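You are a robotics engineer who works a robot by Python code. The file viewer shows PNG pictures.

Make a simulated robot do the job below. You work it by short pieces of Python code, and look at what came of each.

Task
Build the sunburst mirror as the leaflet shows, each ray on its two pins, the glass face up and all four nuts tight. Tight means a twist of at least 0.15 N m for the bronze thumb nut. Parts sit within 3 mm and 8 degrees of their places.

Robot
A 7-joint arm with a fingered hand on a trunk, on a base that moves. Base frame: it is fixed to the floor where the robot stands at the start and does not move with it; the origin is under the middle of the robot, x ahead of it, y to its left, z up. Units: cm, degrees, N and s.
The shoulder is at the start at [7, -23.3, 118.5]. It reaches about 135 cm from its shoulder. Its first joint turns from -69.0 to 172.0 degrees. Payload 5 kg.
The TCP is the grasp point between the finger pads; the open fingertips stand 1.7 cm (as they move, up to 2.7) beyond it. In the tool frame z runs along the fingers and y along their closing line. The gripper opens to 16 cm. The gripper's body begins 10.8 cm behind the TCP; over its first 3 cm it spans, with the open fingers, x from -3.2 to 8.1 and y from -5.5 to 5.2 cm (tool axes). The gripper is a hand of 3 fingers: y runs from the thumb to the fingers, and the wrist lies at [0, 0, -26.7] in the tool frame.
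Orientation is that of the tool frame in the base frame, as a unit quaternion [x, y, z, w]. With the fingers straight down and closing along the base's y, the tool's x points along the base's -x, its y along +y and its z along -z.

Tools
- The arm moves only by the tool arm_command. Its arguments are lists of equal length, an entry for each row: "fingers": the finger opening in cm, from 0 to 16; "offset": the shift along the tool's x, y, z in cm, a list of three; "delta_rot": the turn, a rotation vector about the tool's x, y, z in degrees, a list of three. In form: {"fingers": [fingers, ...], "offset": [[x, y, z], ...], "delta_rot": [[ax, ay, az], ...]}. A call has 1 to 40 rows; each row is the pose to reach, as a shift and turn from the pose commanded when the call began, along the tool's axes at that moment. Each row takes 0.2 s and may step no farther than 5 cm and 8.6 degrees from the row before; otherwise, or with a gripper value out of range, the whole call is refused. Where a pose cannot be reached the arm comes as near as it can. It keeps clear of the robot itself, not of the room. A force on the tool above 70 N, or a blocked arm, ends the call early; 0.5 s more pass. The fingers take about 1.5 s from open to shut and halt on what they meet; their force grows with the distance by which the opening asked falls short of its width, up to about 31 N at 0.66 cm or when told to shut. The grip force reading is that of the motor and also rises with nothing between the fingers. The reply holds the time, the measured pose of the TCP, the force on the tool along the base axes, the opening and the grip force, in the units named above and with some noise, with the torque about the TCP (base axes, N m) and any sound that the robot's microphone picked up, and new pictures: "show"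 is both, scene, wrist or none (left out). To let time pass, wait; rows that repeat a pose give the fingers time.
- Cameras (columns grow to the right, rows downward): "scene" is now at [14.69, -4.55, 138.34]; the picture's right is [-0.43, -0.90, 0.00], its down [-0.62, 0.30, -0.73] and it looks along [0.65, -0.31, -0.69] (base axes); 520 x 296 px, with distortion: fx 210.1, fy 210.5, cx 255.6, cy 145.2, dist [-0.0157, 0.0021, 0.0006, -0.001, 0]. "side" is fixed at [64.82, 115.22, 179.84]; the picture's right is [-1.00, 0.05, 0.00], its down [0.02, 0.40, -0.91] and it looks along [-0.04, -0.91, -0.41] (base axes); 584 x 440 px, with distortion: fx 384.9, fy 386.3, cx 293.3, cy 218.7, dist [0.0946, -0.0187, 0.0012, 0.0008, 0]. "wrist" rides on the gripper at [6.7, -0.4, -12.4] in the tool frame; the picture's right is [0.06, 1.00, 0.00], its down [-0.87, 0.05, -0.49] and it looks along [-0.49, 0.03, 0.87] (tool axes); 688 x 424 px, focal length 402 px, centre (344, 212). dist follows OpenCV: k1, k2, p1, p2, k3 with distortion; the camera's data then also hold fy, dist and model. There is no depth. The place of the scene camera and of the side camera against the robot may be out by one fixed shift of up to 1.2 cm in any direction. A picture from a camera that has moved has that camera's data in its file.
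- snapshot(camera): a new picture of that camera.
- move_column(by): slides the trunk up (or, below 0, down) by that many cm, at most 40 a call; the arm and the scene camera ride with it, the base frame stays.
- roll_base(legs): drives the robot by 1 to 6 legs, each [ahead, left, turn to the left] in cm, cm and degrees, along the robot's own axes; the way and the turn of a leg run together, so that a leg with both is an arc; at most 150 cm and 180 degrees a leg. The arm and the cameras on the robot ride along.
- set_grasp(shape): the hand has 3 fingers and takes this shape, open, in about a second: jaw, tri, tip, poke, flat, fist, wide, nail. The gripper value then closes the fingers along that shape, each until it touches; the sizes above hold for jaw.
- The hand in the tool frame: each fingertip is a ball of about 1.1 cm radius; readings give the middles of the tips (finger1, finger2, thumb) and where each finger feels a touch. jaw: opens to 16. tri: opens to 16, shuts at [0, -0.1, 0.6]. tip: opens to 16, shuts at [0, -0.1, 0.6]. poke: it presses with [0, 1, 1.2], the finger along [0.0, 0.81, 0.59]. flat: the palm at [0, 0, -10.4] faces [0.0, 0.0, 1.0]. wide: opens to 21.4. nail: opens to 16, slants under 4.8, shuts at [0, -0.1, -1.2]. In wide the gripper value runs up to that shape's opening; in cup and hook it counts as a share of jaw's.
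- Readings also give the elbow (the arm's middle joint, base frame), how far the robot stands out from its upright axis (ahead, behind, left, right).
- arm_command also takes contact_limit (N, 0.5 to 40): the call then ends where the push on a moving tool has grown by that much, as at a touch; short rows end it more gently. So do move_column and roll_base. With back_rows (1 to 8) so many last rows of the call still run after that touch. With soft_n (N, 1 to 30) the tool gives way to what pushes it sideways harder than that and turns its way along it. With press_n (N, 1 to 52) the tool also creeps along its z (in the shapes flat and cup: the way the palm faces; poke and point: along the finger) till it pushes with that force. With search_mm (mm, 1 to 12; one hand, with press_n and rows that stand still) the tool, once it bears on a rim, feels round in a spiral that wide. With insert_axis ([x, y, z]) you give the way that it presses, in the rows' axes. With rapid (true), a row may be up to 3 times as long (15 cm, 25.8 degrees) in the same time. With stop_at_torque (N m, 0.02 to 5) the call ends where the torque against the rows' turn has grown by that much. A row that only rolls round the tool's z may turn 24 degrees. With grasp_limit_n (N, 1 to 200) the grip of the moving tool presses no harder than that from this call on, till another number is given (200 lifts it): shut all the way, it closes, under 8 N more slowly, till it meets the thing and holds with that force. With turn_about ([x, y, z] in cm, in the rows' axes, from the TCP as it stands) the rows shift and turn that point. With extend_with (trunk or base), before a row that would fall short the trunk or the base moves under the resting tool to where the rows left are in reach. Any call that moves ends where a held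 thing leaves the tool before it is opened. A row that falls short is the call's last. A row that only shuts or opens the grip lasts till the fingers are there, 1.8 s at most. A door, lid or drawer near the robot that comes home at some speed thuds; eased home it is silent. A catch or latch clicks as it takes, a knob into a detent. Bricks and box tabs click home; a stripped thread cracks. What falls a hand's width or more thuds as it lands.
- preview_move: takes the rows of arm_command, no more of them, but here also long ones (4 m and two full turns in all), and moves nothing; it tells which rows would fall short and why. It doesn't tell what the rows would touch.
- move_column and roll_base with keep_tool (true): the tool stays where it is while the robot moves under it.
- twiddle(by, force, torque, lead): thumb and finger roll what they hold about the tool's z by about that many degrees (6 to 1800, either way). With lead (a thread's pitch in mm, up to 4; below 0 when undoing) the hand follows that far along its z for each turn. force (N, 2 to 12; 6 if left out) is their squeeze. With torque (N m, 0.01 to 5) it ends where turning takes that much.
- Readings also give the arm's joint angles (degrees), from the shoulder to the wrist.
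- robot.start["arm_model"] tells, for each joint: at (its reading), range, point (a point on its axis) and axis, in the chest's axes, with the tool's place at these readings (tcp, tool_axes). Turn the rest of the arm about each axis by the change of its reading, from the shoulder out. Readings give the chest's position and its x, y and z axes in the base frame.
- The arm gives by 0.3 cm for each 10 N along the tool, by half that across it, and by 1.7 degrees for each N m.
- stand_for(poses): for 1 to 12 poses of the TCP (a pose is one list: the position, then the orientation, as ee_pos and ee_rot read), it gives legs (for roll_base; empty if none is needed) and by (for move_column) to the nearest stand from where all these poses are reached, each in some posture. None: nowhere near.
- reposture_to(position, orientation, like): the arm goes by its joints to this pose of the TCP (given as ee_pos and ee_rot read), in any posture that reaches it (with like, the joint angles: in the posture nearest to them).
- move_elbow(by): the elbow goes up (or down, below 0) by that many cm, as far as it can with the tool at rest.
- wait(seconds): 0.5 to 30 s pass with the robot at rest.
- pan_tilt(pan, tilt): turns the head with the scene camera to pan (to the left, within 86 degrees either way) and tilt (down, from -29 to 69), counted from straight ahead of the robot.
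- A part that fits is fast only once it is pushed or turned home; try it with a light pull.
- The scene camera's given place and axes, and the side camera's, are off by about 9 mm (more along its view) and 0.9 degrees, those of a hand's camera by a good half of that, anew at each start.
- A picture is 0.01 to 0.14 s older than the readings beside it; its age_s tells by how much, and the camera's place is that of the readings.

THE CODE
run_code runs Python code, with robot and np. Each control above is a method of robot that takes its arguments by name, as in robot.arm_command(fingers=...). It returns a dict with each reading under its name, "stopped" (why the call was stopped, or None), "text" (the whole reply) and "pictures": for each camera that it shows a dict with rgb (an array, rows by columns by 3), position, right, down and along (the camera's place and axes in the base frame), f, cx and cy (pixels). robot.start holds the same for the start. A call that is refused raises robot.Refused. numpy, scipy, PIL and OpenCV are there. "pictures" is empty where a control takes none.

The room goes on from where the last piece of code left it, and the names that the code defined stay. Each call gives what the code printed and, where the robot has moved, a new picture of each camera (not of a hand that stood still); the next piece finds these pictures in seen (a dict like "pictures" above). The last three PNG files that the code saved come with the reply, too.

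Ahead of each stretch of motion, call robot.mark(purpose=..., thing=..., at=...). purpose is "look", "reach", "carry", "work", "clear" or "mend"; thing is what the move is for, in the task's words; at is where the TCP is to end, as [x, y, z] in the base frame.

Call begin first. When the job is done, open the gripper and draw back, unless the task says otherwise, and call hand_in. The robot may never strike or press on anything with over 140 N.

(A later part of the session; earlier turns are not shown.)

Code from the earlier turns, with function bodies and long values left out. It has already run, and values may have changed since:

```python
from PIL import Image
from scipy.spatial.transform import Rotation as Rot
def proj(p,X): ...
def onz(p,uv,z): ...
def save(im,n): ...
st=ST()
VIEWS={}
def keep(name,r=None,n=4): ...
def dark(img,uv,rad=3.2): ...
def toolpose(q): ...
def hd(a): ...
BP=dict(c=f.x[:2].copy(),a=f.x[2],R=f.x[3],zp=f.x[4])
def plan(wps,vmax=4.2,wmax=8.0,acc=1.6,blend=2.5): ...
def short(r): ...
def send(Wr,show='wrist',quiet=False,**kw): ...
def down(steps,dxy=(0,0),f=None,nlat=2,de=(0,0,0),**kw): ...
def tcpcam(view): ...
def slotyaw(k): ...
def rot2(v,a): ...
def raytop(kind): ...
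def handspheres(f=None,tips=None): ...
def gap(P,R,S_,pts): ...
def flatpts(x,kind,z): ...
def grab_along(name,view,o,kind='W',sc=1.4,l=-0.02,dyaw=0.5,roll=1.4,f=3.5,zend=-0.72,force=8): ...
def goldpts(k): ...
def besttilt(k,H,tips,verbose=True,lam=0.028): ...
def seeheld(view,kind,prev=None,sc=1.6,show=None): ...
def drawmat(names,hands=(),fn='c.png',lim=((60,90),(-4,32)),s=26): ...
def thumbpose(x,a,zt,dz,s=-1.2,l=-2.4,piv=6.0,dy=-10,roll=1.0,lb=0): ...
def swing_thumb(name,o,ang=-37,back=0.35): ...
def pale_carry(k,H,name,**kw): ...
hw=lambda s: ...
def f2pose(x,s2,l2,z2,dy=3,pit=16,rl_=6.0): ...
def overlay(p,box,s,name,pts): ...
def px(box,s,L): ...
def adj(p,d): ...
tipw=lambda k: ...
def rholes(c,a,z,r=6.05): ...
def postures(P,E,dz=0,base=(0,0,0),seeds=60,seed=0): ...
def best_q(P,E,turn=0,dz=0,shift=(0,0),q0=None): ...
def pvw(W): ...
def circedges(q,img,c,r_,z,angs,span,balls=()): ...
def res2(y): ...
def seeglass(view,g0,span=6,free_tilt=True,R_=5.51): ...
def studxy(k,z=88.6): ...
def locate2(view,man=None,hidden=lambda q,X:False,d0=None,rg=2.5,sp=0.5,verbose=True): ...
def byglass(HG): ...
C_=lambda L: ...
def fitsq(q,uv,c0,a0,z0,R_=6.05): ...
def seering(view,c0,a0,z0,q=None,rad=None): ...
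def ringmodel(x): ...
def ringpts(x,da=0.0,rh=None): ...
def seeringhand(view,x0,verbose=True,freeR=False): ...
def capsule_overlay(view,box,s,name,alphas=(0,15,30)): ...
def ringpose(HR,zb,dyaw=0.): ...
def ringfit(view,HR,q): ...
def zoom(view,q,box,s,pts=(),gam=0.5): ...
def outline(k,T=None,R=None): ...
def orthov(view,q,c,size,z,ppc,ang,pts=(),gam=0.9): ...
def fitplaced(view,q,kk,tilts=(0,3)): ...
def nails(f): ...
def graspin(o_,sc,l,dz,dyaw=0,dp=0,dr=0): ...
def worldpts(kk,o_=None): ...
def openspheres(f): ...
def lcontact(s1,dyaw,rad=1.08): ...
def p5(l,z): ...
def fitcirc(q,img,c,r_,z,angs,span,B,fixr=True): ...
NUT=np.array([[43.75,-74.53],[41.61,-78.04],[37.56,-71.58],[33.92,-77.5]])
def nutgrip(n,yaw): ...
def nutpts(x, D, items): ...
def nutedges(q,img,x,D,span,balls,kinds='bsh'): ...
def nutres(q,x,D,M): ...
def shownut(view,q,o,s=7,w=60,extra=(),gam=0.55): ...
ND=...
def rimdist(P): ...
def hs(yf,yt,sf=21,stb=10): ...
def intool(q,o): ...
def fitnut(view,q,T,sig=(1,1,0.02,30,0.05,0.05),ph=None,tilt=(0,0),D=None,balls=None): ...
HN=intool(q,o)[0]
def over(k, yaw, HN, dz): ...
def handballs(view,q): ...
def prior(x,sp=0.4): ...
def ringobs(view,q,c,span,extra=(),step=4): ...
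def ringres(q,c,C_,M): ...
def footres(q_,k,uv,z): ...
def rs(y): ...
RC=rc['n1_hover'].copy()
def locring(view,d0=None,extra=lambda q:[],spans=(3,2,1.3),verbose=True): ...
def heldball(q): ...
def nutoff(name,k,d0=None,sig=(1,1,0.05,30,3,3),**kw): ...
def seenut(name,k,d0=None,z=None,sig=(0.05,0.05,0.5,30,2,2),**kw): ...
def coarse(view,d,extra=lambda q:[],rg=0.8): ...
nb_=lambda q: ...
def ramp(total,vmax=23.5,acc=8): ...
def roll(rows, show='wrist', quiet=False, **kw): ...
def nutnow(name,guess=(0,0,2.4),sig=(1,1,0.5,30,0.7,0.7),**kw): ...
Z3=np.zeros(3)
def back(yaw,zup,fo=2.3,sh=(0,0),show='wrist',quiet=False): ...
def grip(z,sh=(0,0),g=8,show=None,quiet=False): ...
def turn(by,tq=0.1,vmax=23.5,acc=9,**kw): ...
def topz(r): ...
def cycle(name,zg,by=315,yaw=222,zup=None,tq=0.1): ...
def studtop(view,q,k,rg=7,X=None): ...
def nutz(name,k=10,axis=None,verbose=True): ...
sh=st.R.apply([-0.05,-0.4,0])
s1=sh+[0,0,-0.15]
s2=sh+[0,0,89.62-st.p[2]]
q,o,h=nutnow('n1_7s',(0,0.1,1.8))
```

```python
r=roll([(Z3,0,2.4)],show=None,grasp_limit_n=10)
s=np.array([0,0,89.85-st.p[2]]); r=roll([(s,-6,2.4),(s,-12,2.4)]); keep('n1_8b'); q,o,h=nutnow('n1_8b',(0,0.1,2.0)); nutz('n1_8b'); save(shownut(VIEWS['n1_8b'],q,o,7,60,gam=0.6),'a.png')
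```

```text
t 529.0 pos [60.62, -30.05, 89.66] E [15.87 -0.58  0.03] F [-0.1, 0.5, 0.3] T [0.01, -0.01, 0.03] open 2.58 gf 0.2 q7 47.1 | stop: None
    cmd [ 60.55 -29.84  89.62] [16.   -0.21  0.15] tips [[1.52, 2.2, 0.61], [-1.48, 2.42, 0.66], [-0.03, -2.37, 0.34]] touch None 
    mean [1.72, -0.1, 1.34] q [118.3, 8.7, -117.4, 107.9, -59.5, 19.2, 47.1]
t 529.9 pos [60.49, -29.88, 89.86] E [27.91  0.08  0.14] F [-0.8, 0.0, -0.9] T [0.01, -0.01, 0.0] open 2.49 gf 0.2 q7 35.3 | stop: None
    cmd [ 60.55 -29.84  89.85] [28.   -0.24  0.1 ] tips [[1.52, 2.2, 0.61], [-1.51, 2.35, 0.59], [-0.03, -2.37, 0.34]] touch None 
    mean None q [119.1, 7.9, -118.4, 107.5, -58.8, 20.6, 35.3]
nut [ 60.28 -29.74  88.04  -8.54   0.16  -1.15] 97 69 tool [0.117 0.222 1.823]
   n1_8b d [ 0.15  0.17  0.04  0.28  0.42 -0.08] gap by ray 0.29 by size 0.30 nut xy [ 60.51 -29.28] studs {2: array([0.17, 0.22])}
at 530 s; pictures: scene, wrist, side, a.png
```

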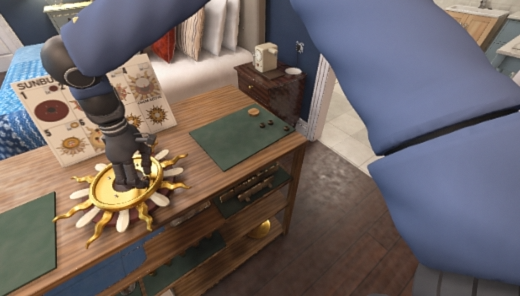

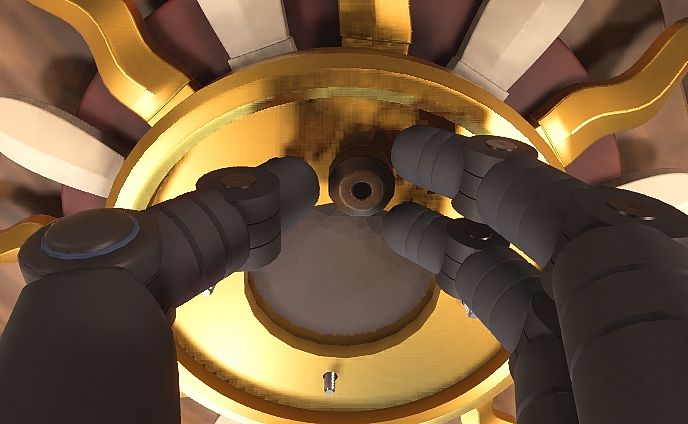

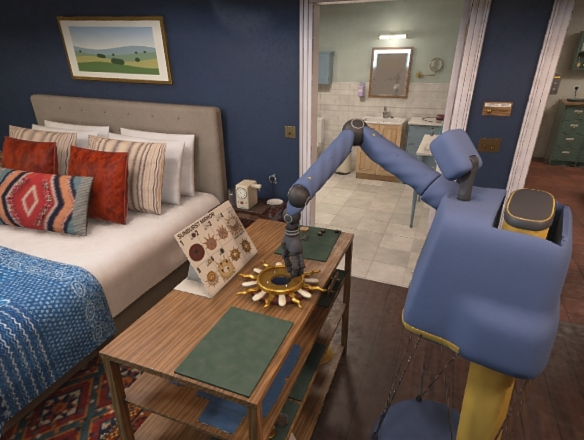

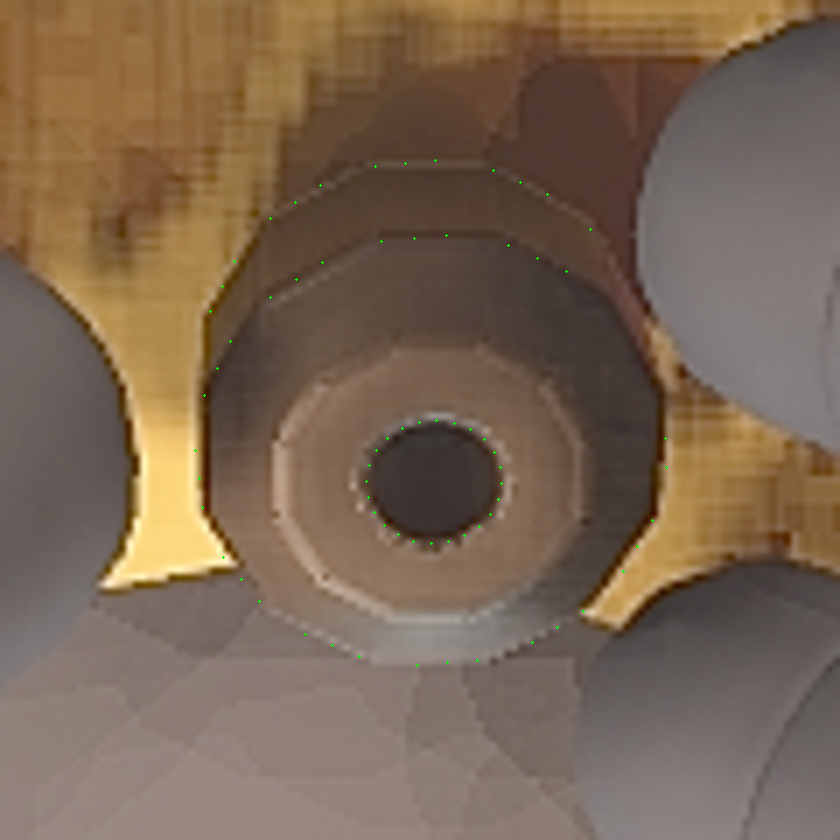

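```python
ims=[]
for k in('n1_6b','n1_7b','n1_7g','n1_7s','n1_8b','n1_6s'):
    v=VIEWS[k]; q=tcpcam(v); P,R=toolpose(q); o=fitnut(v,q,P+R.apply([0,0,2.2]),sig=(1,1,0.5,30,0.7,0.7),balls=handballs(v,q)); x=o['x']
    im=orthov(v,q,x[:2],(3.6,3.6),x[2]+ND[1],120,25,pts=[np.r_[x[:2]+1.4*hd(21.5+30*i),0] for i in range(12)],gam=0.5) if False else None
    try: im=orthov(v,q,x[:2],3.6,x[2]+ND[1],120,25,pts=[np.r_[x[:2]+1.3*hd(21.5+30*i),0] for i in range(12)],gam=0.5)
    except Exception as e: im=orthov(v,q,x[:2],(3.6,3.6),x[2]+ND[1],120,25,pts=[np.r_[x[:2]+1.3*hd(21.5+30*i),0] for i in range(12)],gam=0.5)
    ims.append(im); print(k,x[3].round(1),o['sc'],len(o['M']))
save(np.vstack([np.hstack(ims[:3]),np.hstack(ims[3:])]),'a.png')
```

```text
n1_6b 28.4 89 65
n1_7b -6.4 88 65
n1_7g -1.2 76 50
n1_7s -8.4 40 26
n1_8b -8.6 99 69
n1_6s -8.5 47 30
at 530 s; pictures: a.png
```

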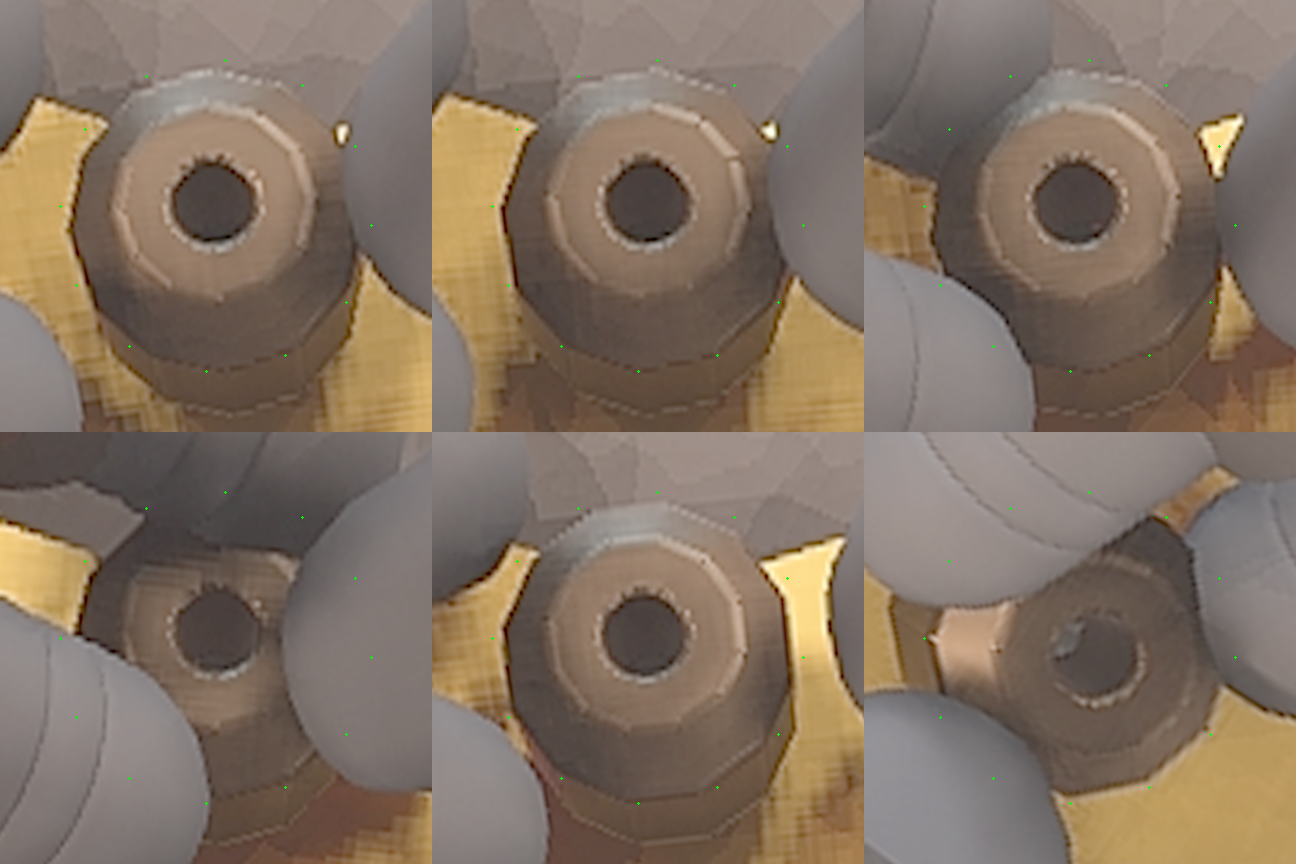

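```python
def turn_on(h,A,f,**kw):
    # turn clockwise by the angles A about the nut's axis (h: its place in the tool frame)
    c=st.R.apply([h[0],h[1],0]); rows=[(c-Rot.from_euler('z',-a,degrees=True).apply(c),a,f) for a in A]; return roll(rows,**kw)
s=st.R.apply([0.08,0,0])
r=roll([(s,0,0.9)]*3); keep('n1_8g'); q,o,h=nutnow('n1_8g',(0,0.2,1.85))
r=turn_on([0,0.22],[4,10,15,18,18,18],0.9,stop_at_torque=0.22); keep('n1_8s'); q,o,h=nutnow('n1_8s',(0,0.2,1.85)); save(shownut(VIEWS['n1_8s'],q,o,7,60,gam=0.6),'a.png')
```

```text
t 531.1 pos [60.47, -29.9, 89.82] E [27.77 -0.08  0.33] F [1.0, 1.7, 0.9] T [0.03, 0.0, -0.01] open 1.7 gf 7.5 q7 35.4 | stop: None
    cmd [ 60.48 -29.88  89.85] [28.   -0.24  0.1 ] tips [[1.48, 1.95, 0.64], [-1.5, 1.59, 0.63], [-0.04, -1.83, 0.38]] touch [[0.96, 1.12, 0.64], [-0.64, 1.23, 0.69], [0.02, -1.0, 0.61]] 
    mean [0.39, 1.19, 0.24] q [119.1, 8.0, -118.4, 107.6, -58.8, 20.5, 35.4]
nut [ 60.32 -29.72  87.95  17.67   0.    -1.65] 70 49 tool [0.05  0.221 1.873]
t 532.6 pos [60.38, -29.77, 89.91] E [ 9.76 -0.11 -0.01] F [-0.8, -1.6, -0.4] T [-0.05, -0.01, 0.05] open 1.51 gf 10.0 q7 53.2 | stop: None
    cmd [ 60.41 -29.9   89.85] [10.   -0.19  0.17] tips [[1.58, 1.53, 0.61], [-1.47, 1.48, 0.63], [0.05, -1.81, 0.3]] touch [[0.89, 0.97, 0.76], [-0.87, 0.91, 0.69], [-0.06, -0.88, 0.59]] 
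    mean [-1.12, -1.47, 0.2] q [118.0, 8.6, -116.6, 107.7, -60.8, 19.5, 53.2]
nut [ 60.24 -29.62  88.09  14.37  -0.24   0.08] 66 42 tool [0.121 0.168 1.821]
at 533 s; pictures: scene, wrist, side, a.png
```

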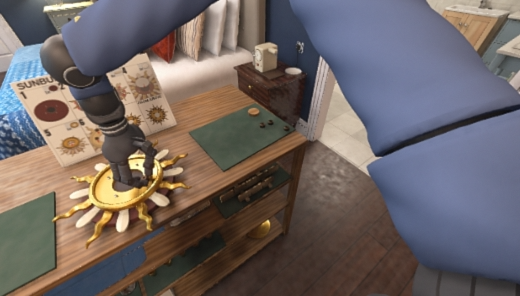

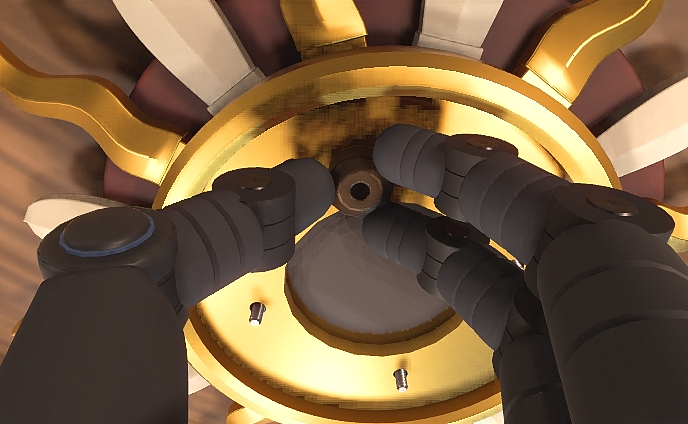

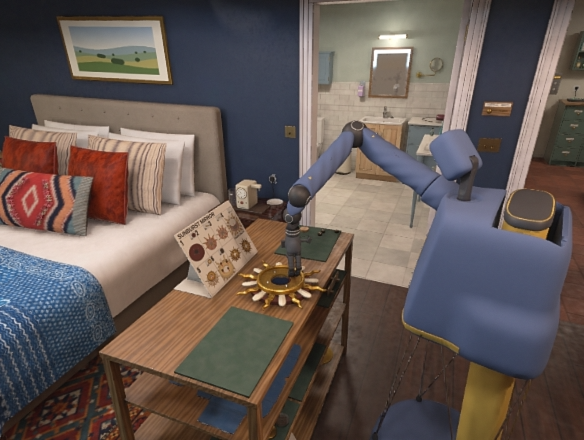

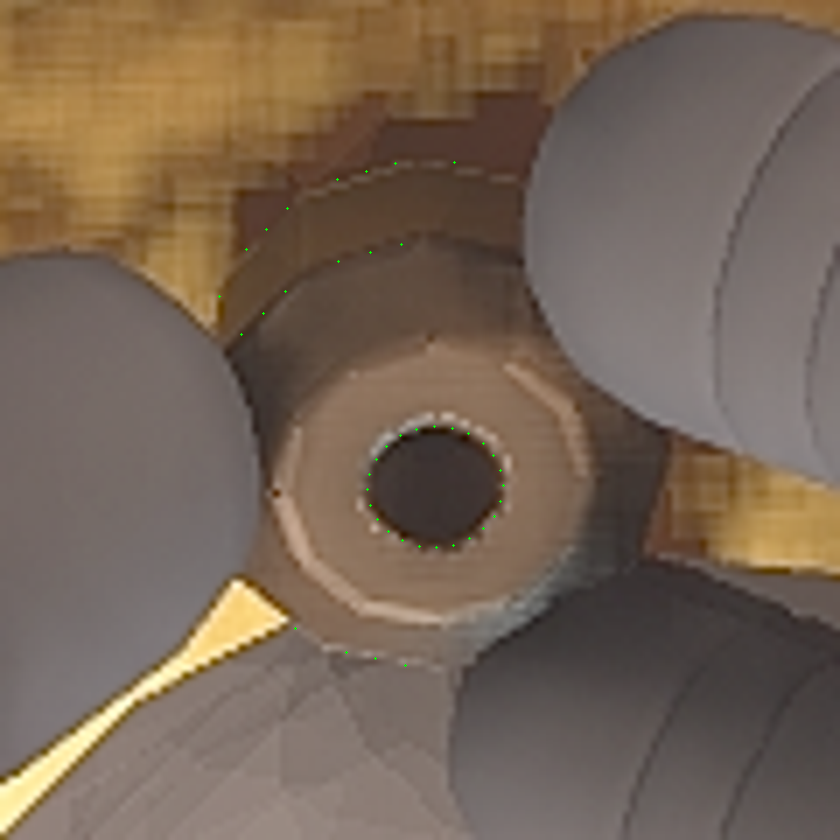

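```python
r=turn_on([0.05,0.18],[5,12,20,28,35,40,40,40],0.9,stop_at_torque=0.17); keep('n1_8t'); q,o,h=nutnow('n1_8t',(0,0.2,1.85)); save(shownut(VIEWS['n1_8t'],q,o,7,60,gam=0.6),'a.png')
print([robot.snapshot(camera='wrist').get('wrist_torque') for i in range(6)])
```

```text
t 534.7 pos [60.4, -29.82, 90.12] E [-30.27  -0.05   0.25] F [-1.0, -0.8, 7.3] T [0.04, 0.01, 0.03] open 1.4 gf 4.8 q7 91.8 | stop: None
    cmd [ 60.29 -29.91  89.85] [-30.    -0.04   0.25] tips [[1.54, 1.54, 0.5], [-1.5, 1.38, 0.5], [0.05, -1.81, 0.3]] touch [[0.98, 0.87, 0.92], [-0.85, 0.84, 0.92], [-0.12, -0.97, 0.93]] 
    mean [-2.03, -0.89, 7.39] q [114.7, 10.1, -112.2, 107.4, -66.0, 17.7, 91.8]
nut [ 60.49 -29.71  87.77  15.89  -0.79  -0.21] 65 45 tool [-0.017  0.131  2.353]
[None, None, None, None, None, None]
at 535 s; pictures: scene, wrist, side, a.png
```

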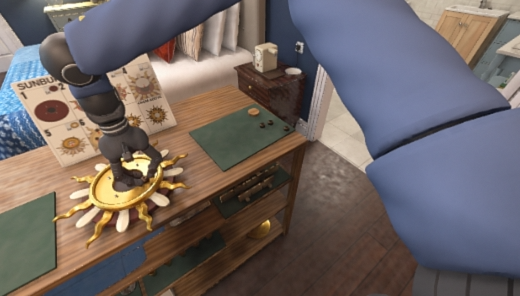

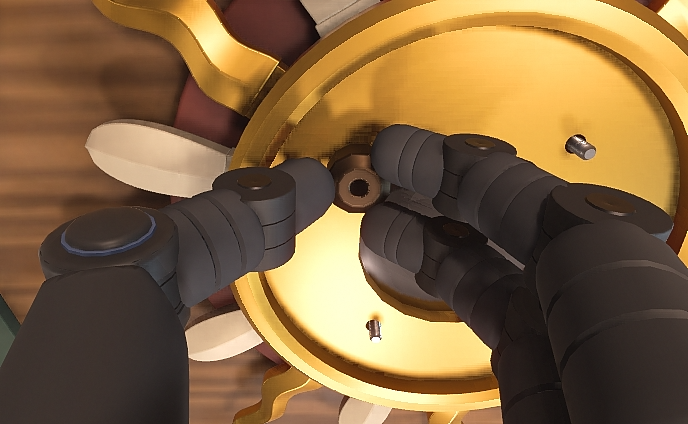

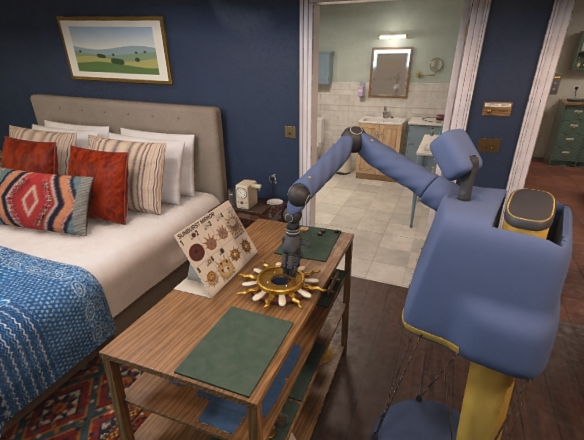

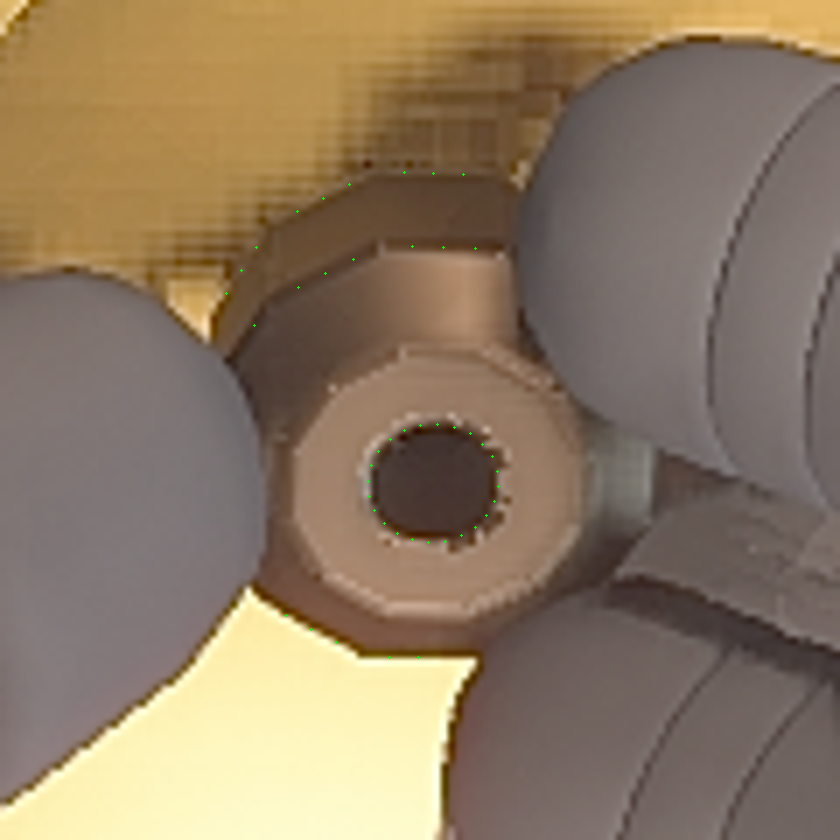

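```python
ims=[]
for k in('n1_b2','n1_3b','n1_4b','n1_5b','n1_s2','n1_3s','n1_4s','n1_5s','n1_6s','n1_6b','n1_8b','n1_8t'):
    v=VIEWS[k]; q=tcpcam(v); P,R=toolpose(q); u,_=dark(v['rgb'],proj(q,P+R.apply([0,0.05,0.9]))[0],14); u,_=dark(v['rgb'],u,11); u=u.round().astype(int)
    w=v['rgb'][u[1]-15:u[1]+15,u[0]-15:u[0]+15].astype(float); lo=np.percentile(w,3); w=np.clip((w-lo)/35,0,1)*255
    ims.append(np.array(Image.fromarray(w.astype(np.uint8)).resize((300,300),Image.BICUBIC)))
save(np.vstack([np.hstack(ims[i:i+4]) for i in(0,4,8)]),'a.png')
```

```text
at 535 s; pictures: a.png
```

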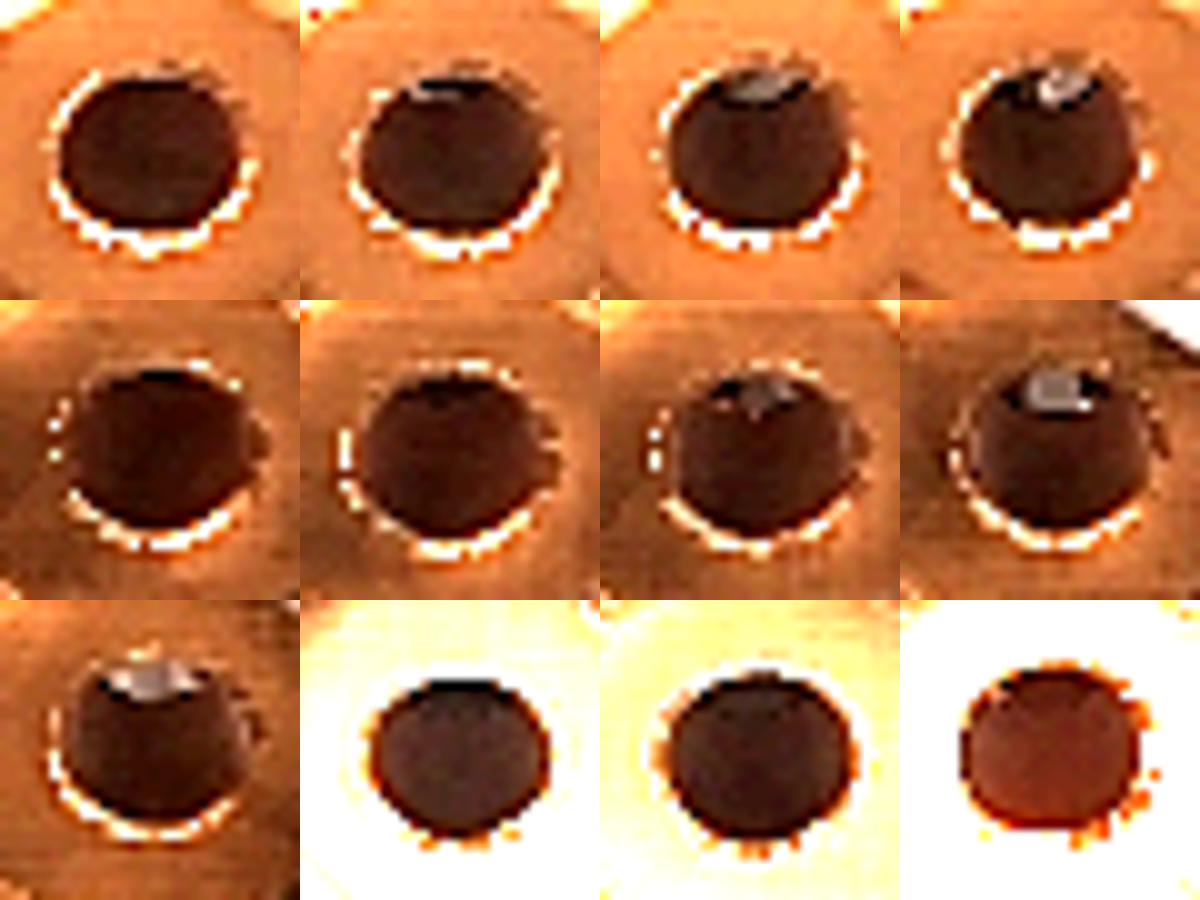

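```python
r=turn_on([0.0,0.15],[4,9,12],0.9,stop_at_torque=0.17); keep('n1_8u'); q,o,h=nutnow('n1_8u',(0,0.15,2.2)); save(shownut(VIEWS['n1_8u'],q,o,7,60,gam=0.6),'a.png')
```

```text
t 535.8 pos [60.09, -29.76, 90.08] E [-42.45  -0.28   0.23] F [-0.4, 0.3, 4.9] T [0.02, 0.01, 0.04] open 1.41 gf 5.0 q7 103.8 | stop: None
    cmd [ 60.26 -29.89  89.85] [-42.     0.01   0.26] tips [[1.54, 1.54, 0.5], [-1.54, 1.38, 0.58], [0.05, -1.81, 0.3]] touch [[0.91, 1.04, 0.88], [-0.99, 0.86, 0.9], [0.07, -0.84, 0.92]] 
    mean None q [114.1, 10.6, -111.4, 107.6, -66.9, 17.1, 103.8]
nut [ 60.24 -29.66  87.79  15.06  -1.04  -0.26] 63 43 tool [-0.036  0.167  2.295]
at 536 s; pictures: scene, wrist, side, a.png
```

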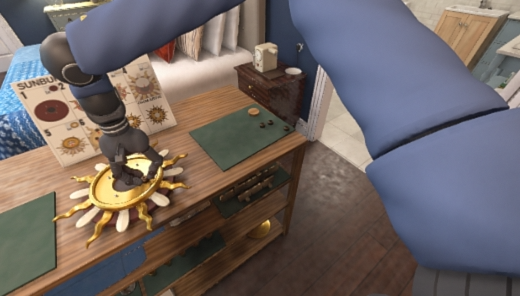

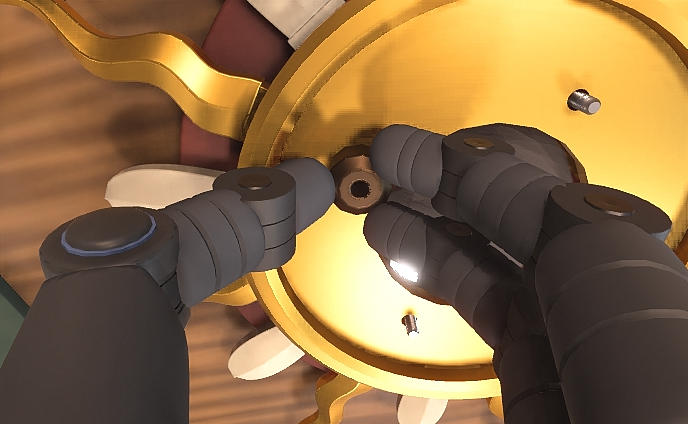

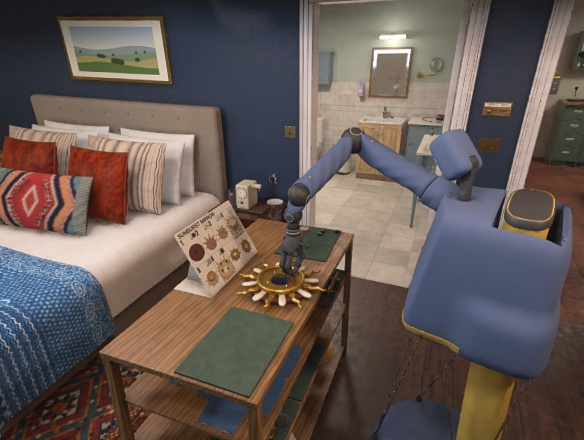

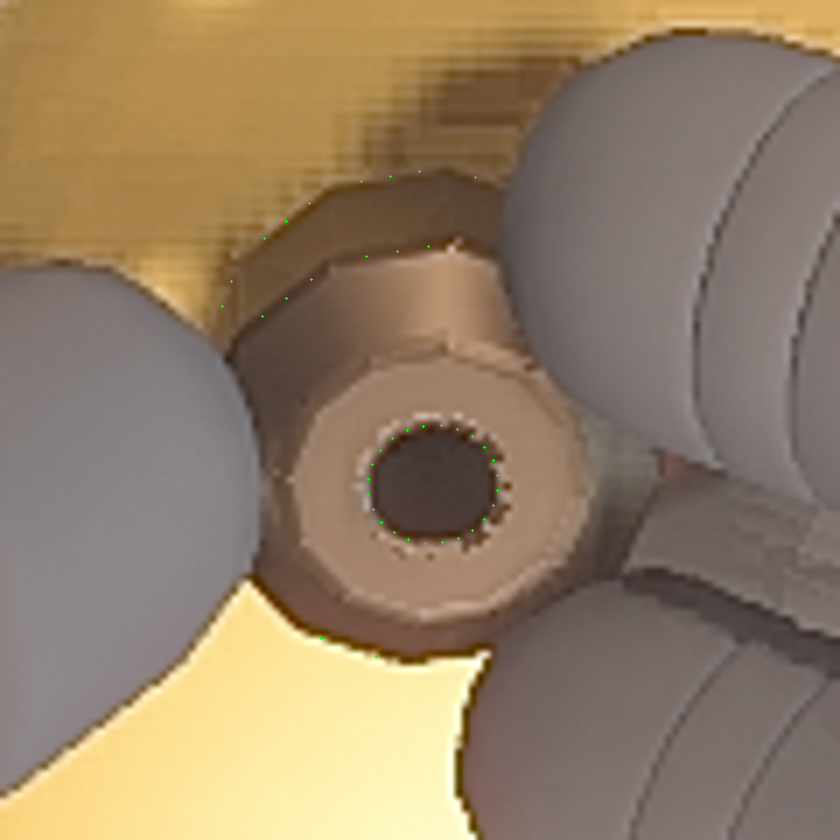

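```python
RC=RC-[0.18,0.215]; BP['c']=np.array([65.79,-26.94]); SOFF=np.zeros(2); DONE=[10]; AX={k:studxy(k)[:2] for k in(2,6,10,14)}
robot.mark(purpose='clear',thing='bronze thumb nut',at=[60.2,-30,93])
r=roll([(Z3,0,2.3)],show=None)
def nutgrip(n,yaw): return NUT[n]-0.2*hd(yaw+90)
g=nutgrip(0,65); x,y,z=st.p; e0=st.e[0]
wps=[[x,y,z+3.2,e0,0,0,2.6],[x-2,y-5,95.5,e0+14,0,0,3.0],[g[0]+1,g[1]+3.5,94,58,0,0,3.5],[*g,89.2,65,0,0.7,3.5]]
W=plan(wps,acc=1.0,blend=[1.5,4,4]); print(len(W))
if pvw(W):
    robot.mark(purpose='reach',thing='bronze thumb nut',at=[*g,86.7])
    r=send(W); v=keep('n2_a'); q=tcpcam(v); o=fitnut(v,q,[*NUT[0],84.82],sig=(1,1,0.05,30,0.5,0.5),balls=handballs(v,q)); print(o['x'].round(2),o['sc'],intool(q,o)); save(shownut(v,q,o,6,75),'a.png')
```

```text
t 538.0 pos [60.2, -29.92, 90.17] E [-42.45  -0.28   0.23] F [0.9, 0.7, 3.5] T [-0.06, 0.04, 0.04] open 2.22 gf 0.0 q7 103.9 | stop: None
    cmd [ 60.26 -29.89  89.85] [-42.     0.01   0.26] tips [[1.51, 2.1, 0.58], [-1.53, 2.24, 0.62], [-0.02, -2.05, 0.38]] touch None 
    mean [0.59, 0.99, 1.3] q [114.3, 10.5, -111.3, 107.7, -67.0, 17.2, 103.9]
19
preview: every row is in reach
t 542.4 pos [43.8, -74.39, 89.18] E [64.42 -0.21  0.55] F [-0.9, -0.1, 0.4] T [0.0, 0.01, 0.0] open 3.31 gf 0.1 q7 -46.9 | stop: None
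    cmd [ 44.1  -74.42  89.2 ] [65.   0.   0.7] tips [[1.53, 2.72, 0.62], [-1.48, 2.65, 0.64], [-0.01, -2.99, 0.45]] touch None 
[ 43.76 -74.15  84.87   9.05   0.25   0.04] 99 (array([-0.179,  0.098,  4.308]), array([-0.003, -0.399]))
at 542 s; pictures: scene, wrist, side, a.png
```

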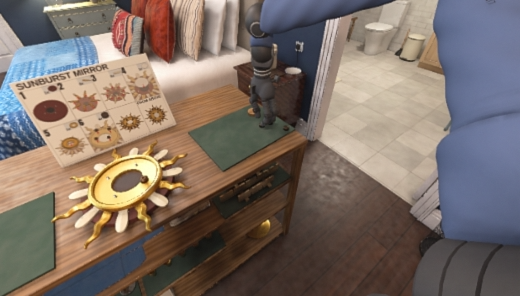

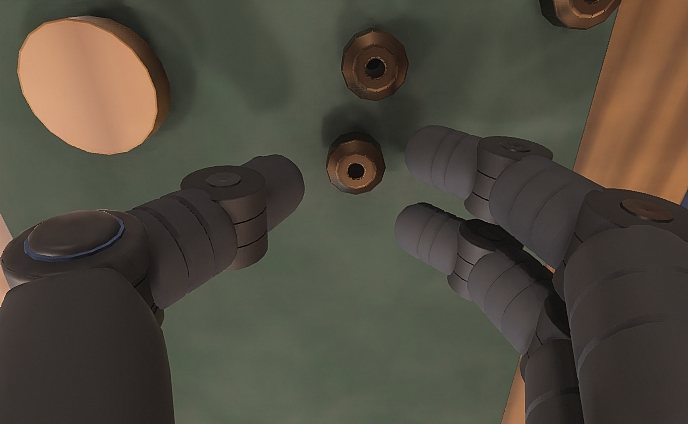

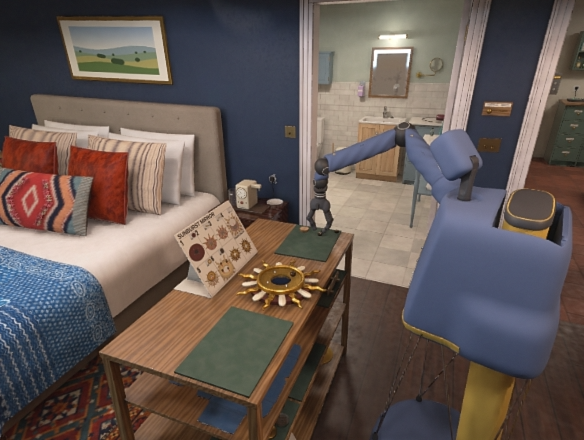

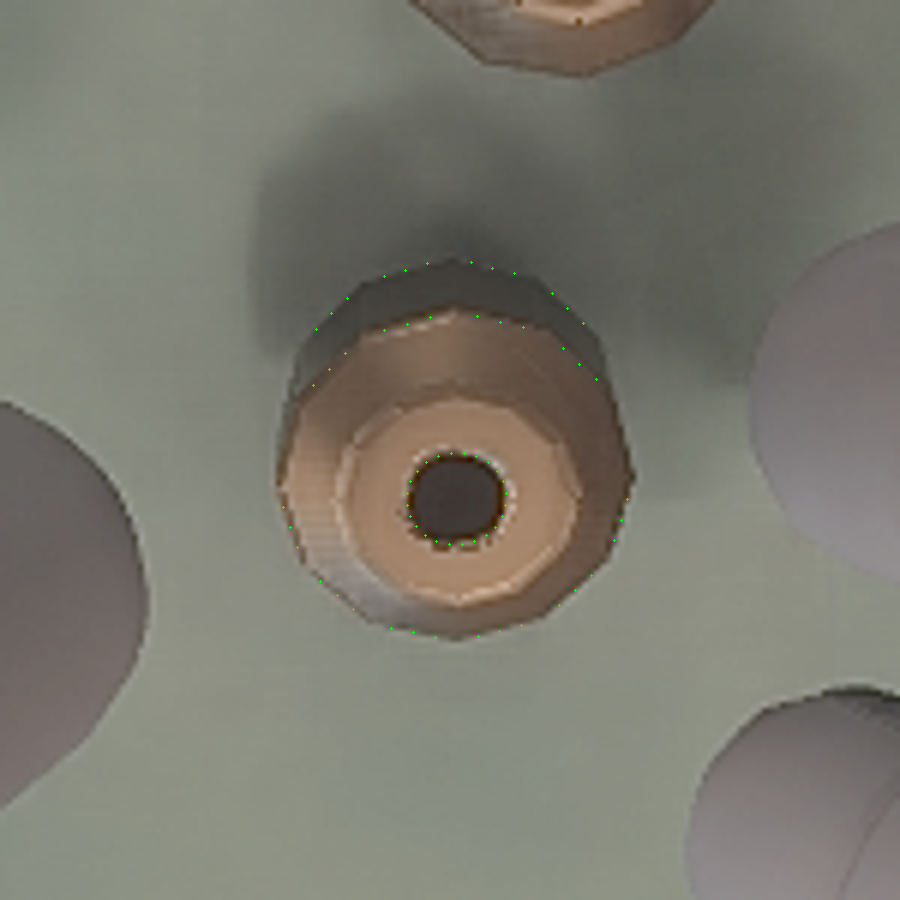

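```python
def pick(name,h):
    global HN
    sh=st.R.apply([h[0]+0.03,h[1]-0.15,0])[:2]; D_=h[2]-1.9
    r=down(np.array([0.2,0.35,0.3,0.15])*D_,dxy=sh,show=None)
    r=send([[*st.p,*st.e,st.f],[*st.p,*st.e,0]],press_n=3,grasp_limit_n=5,show=None)
    v=keep(name+'_shut'); q=tcpcam(v); P,R=toolpose(q); o=fitnut(v,q,P+R.apply([0,0.25,1.86]),sig=(1,1,0.2,30,3,3)); print(o['x'].round(2),o['sc'],intool(q,o)); return r,v,q,o
def lift(name,k):
    global HN
    robot.mark(purpose='carry',thing='bronze thumb nut',at=list(studxy(k,90.2)))
    r=down([-0.4,-0.8,-0.8]); v=keep(name+'_up'); q=tcpcam(v); P,R=toolpose(q)
    o=fitnut(v,q,P+R.apply([-0.05,0.25,1.86]),sig=(1,1,0.2,30,10,10),tilt=[(0,0),(-6,0),(6,0),(0,6),(0,-6)]); HN=intool(q,o)[0]; print(o['x'].round(2),o['sc'],len(o['M']),intool(q,o)); save(shownut(v,q,o,6,65),'a.png'); return r
v=VIEWS['n2_a']; q=tcpcam(v); h=intool(q,o)[0]
for n in(1,3):
    try: oo=fitnut(v,q,[*NUT[n],84.85],sig=(1,1,0.05,30,0.5,0.5),balls=handballs(v,q)); print(n,oo['x'].round(2),oo['sc'])
    except Exception as e: print(n,e)
    if n==1: NUT[1]=oo['x'][:2]; save(shownut(v,q,oo,9,45,gam=0.4),'b.png')
r,v,q,o=pick('n2',h)
T_=r.get('touch')
if r['grasp_force']>3 and T_ and all(t is not None and t[2]<1.0 for t in T_): r=lift('n2',2)
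```

```text
1 [ 41.63 -77.67  84.92  14.16   0.     0.01] 97
3 [ 34.   -77.24  84.85  -7.56   0.05  -0.1 ] 22
t 543.8 pos [43.98, -74.28, 86.89] E [64.42 -0.21  0.55] F [-0.3, 0.1, -0.7] T [0.01, -0.01, 0.0] open 3.31 gf 0.1 q7 -47.0 | stop: None
    cmd [ 44.21 -74.3   86.79] [65.   0.   0.7] tips [[1.53, 2.72, 0.62], [-1.48, 2.65, 0.64], [-0.01, -2.99, 0.45]] touch None 
t 545.7 pos [44.01, -74.27, 86.83] E [64.42 -0.21  0.55] F [0.3, 0.5, 4.0] T [0.05, -0.02, 0.02] open 1.09 gf 5.0 q7 -47.1 | stop: None
    cmd [ 44.21 -74.3   86.83] [65.   0.   0.7] tips [[1.53, 1.81, 0.56], [-1.53, 1.27, 0.68], [-0.01, -2.03, 0.38]] touch [[1.08, 1.15, 0.64], [-1.11, 0.86, 1.29], [0.19, -1.36, 0.93]] 
[ 43.77 -74.35  84.96  12.4    1.03   0.05] 77 (array([0.181, 0.16 , 1.869]), array([-0.699, -0.058]))
at 546 s; pictures: scene, wrist, side, b.png
```

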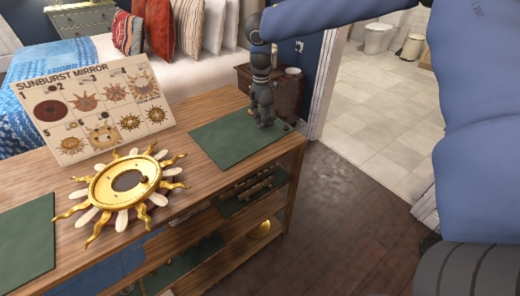

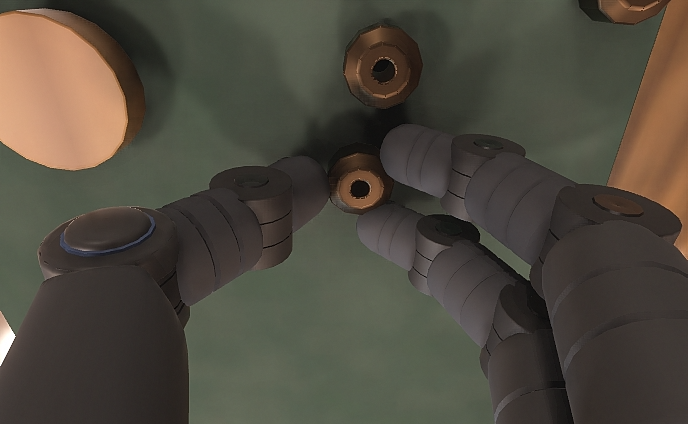

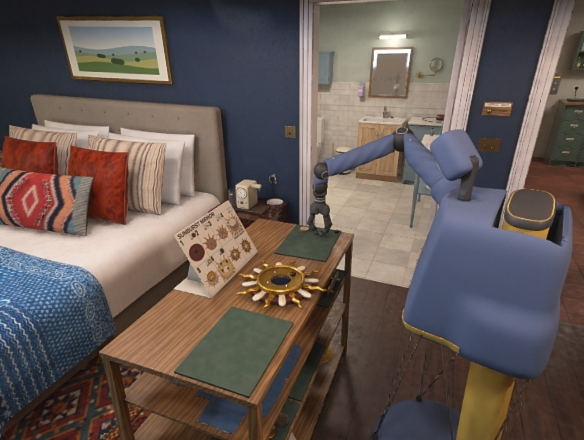

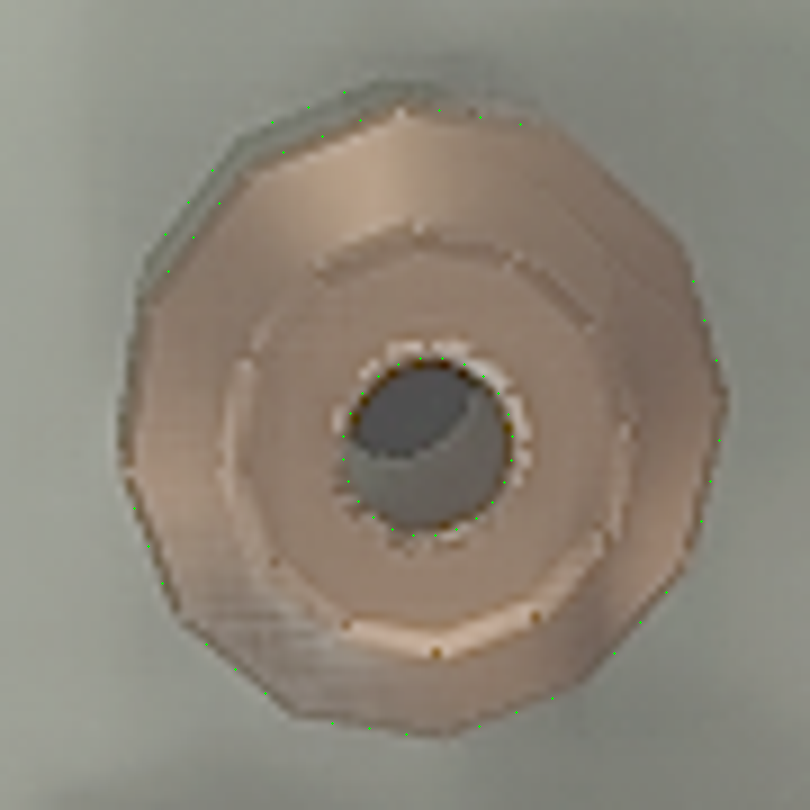

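```python
v=VIEWS['n2_a']; q=tcpcam(v); oo=fitnut(v,q,[*NUT[1],84.85],sig=(1,1,0.05,30,0.5,0.5),balls=handballs(v,q)); u=proj(q,oo['x'][:3]+[0,0,0.7])[0].astype(int)
U_=px((u[0]-45,u[1]-45),9,[(400,458),(447,443),(470,410),(360,450)])
for dz in(0,-0.1,-0.2,-0.3,-0.4): print(dz,np.linalg.norm(onz(q,U_,oo['x'][2]+dz)[:,:2]-oo['x'][:2],axis=1).round(3))
r=lift('n2',2)
```

```text
0 [0.292 0.304 0.309 0.316]
-0.1 [0.309 0.323 0.323 0.326]
-0.2 [0.327 0.341 0.337 0.338]
-0.3 [0.345 0.36  0.352 0.35 ]
-0.4 [0.363 0.379 0.367 0.363]
t 546.6 pos [44.13, -74.29, 88.59] E [64.42 -0.15  0.45] F [-0.3, 0.2, -0.5] T [0.0, -0.02, -0.04] open 1.05 gf 4.6 q7 -47.5 | stop: None
    cmd [ 44.21 -74.3   88.83] [65.   0.   0.7] tips [[1.53, 1.81, 0.56], [-1.53, 1.14, 0.71], [-0.01, -2.03, 0.38]] touch [[1.06, 1.12, 0.65], [-0.86, 0.79, 0.76], [0.17, -1.02, 0.57]] 
[ 43.88 -74.44  86.84   9.55   1.15  -0.96] 80 52 (array([0.25 , 0.141, 1.746]), array([-1.304, -0.816]))
at 547 s; pictures: scene, wrist, side, a.png
```

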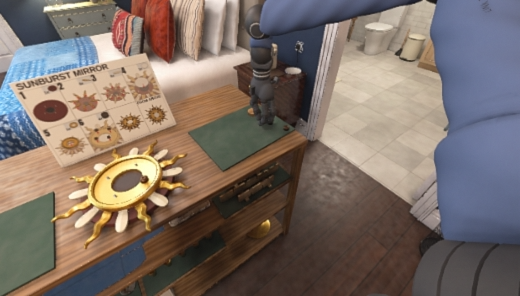

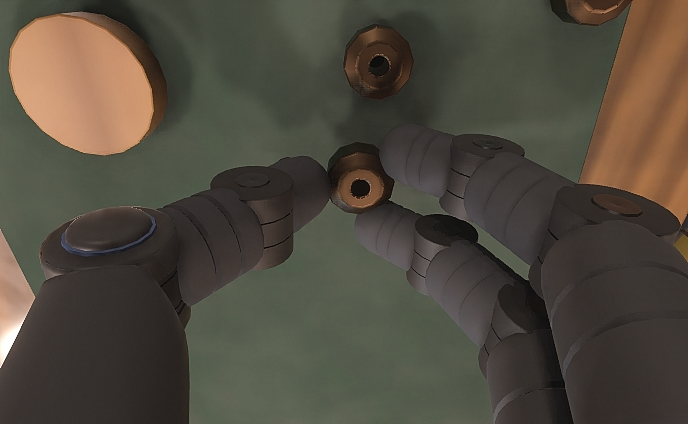

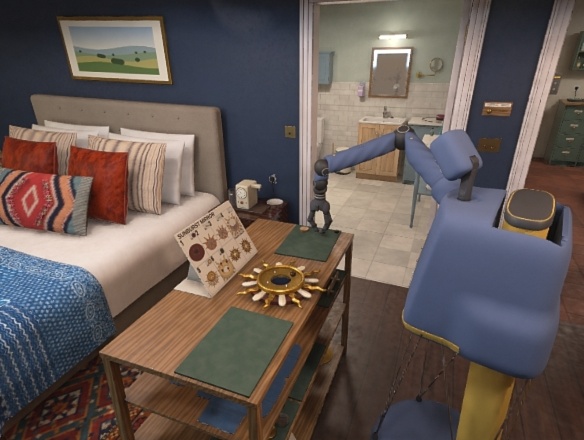

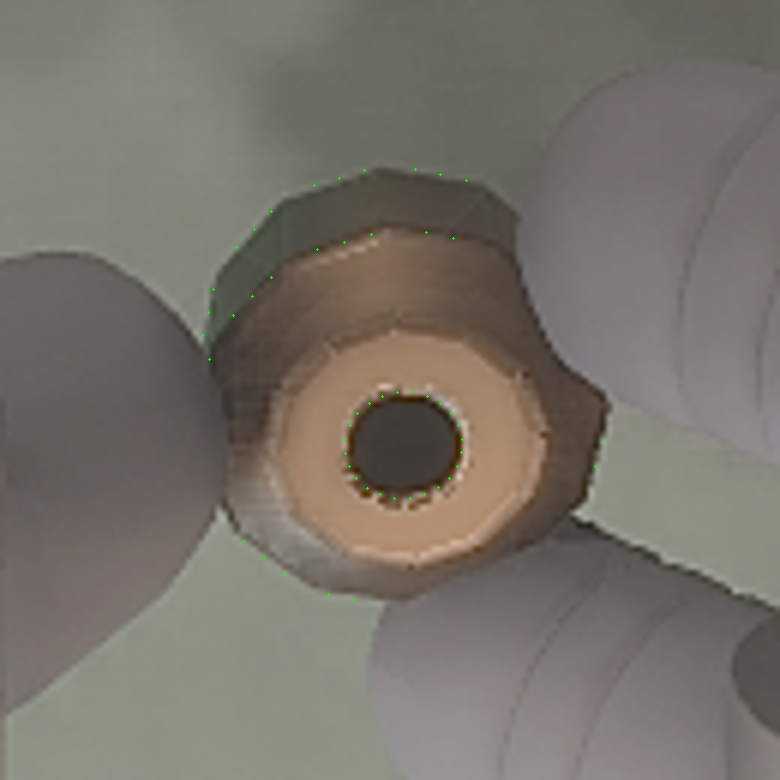

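```python
v0=VIEWS['n2_up']; u0,_=dark(v0['rgb'],[360,188],12)
r=robot.wait(seconds=0.8); st.last=r; short(r); v=keep('n2_up2'); print(u0,dark(v['rgb'],[360,188],12)[0])
```

```text
t 547.4 pos [43.97, -74.25, 88.57] E [64.42 -0.15  0.45] F [-0.4, -0.2, -0.1] T [-0.02, 0.01, 0.01] open 1.05 gf 5.2 q7 -47.4 | stop: None
    cmd [ 44.21 -74.3   88.83] [65.   0.   0.7] tips [[1.53, 1.81, 0.56], [-1.53, 1.14, 0.71], [-0.01, -2.03, 0.38]] touch [[1.19, 1.07, 0.55], [-0.79, 0.84, 0.67], [0.15, -1.01, 0.49]] 
[359.599 188.216] [359.595 188.207]
at 547 s; pictures: scene, wrist, side
```

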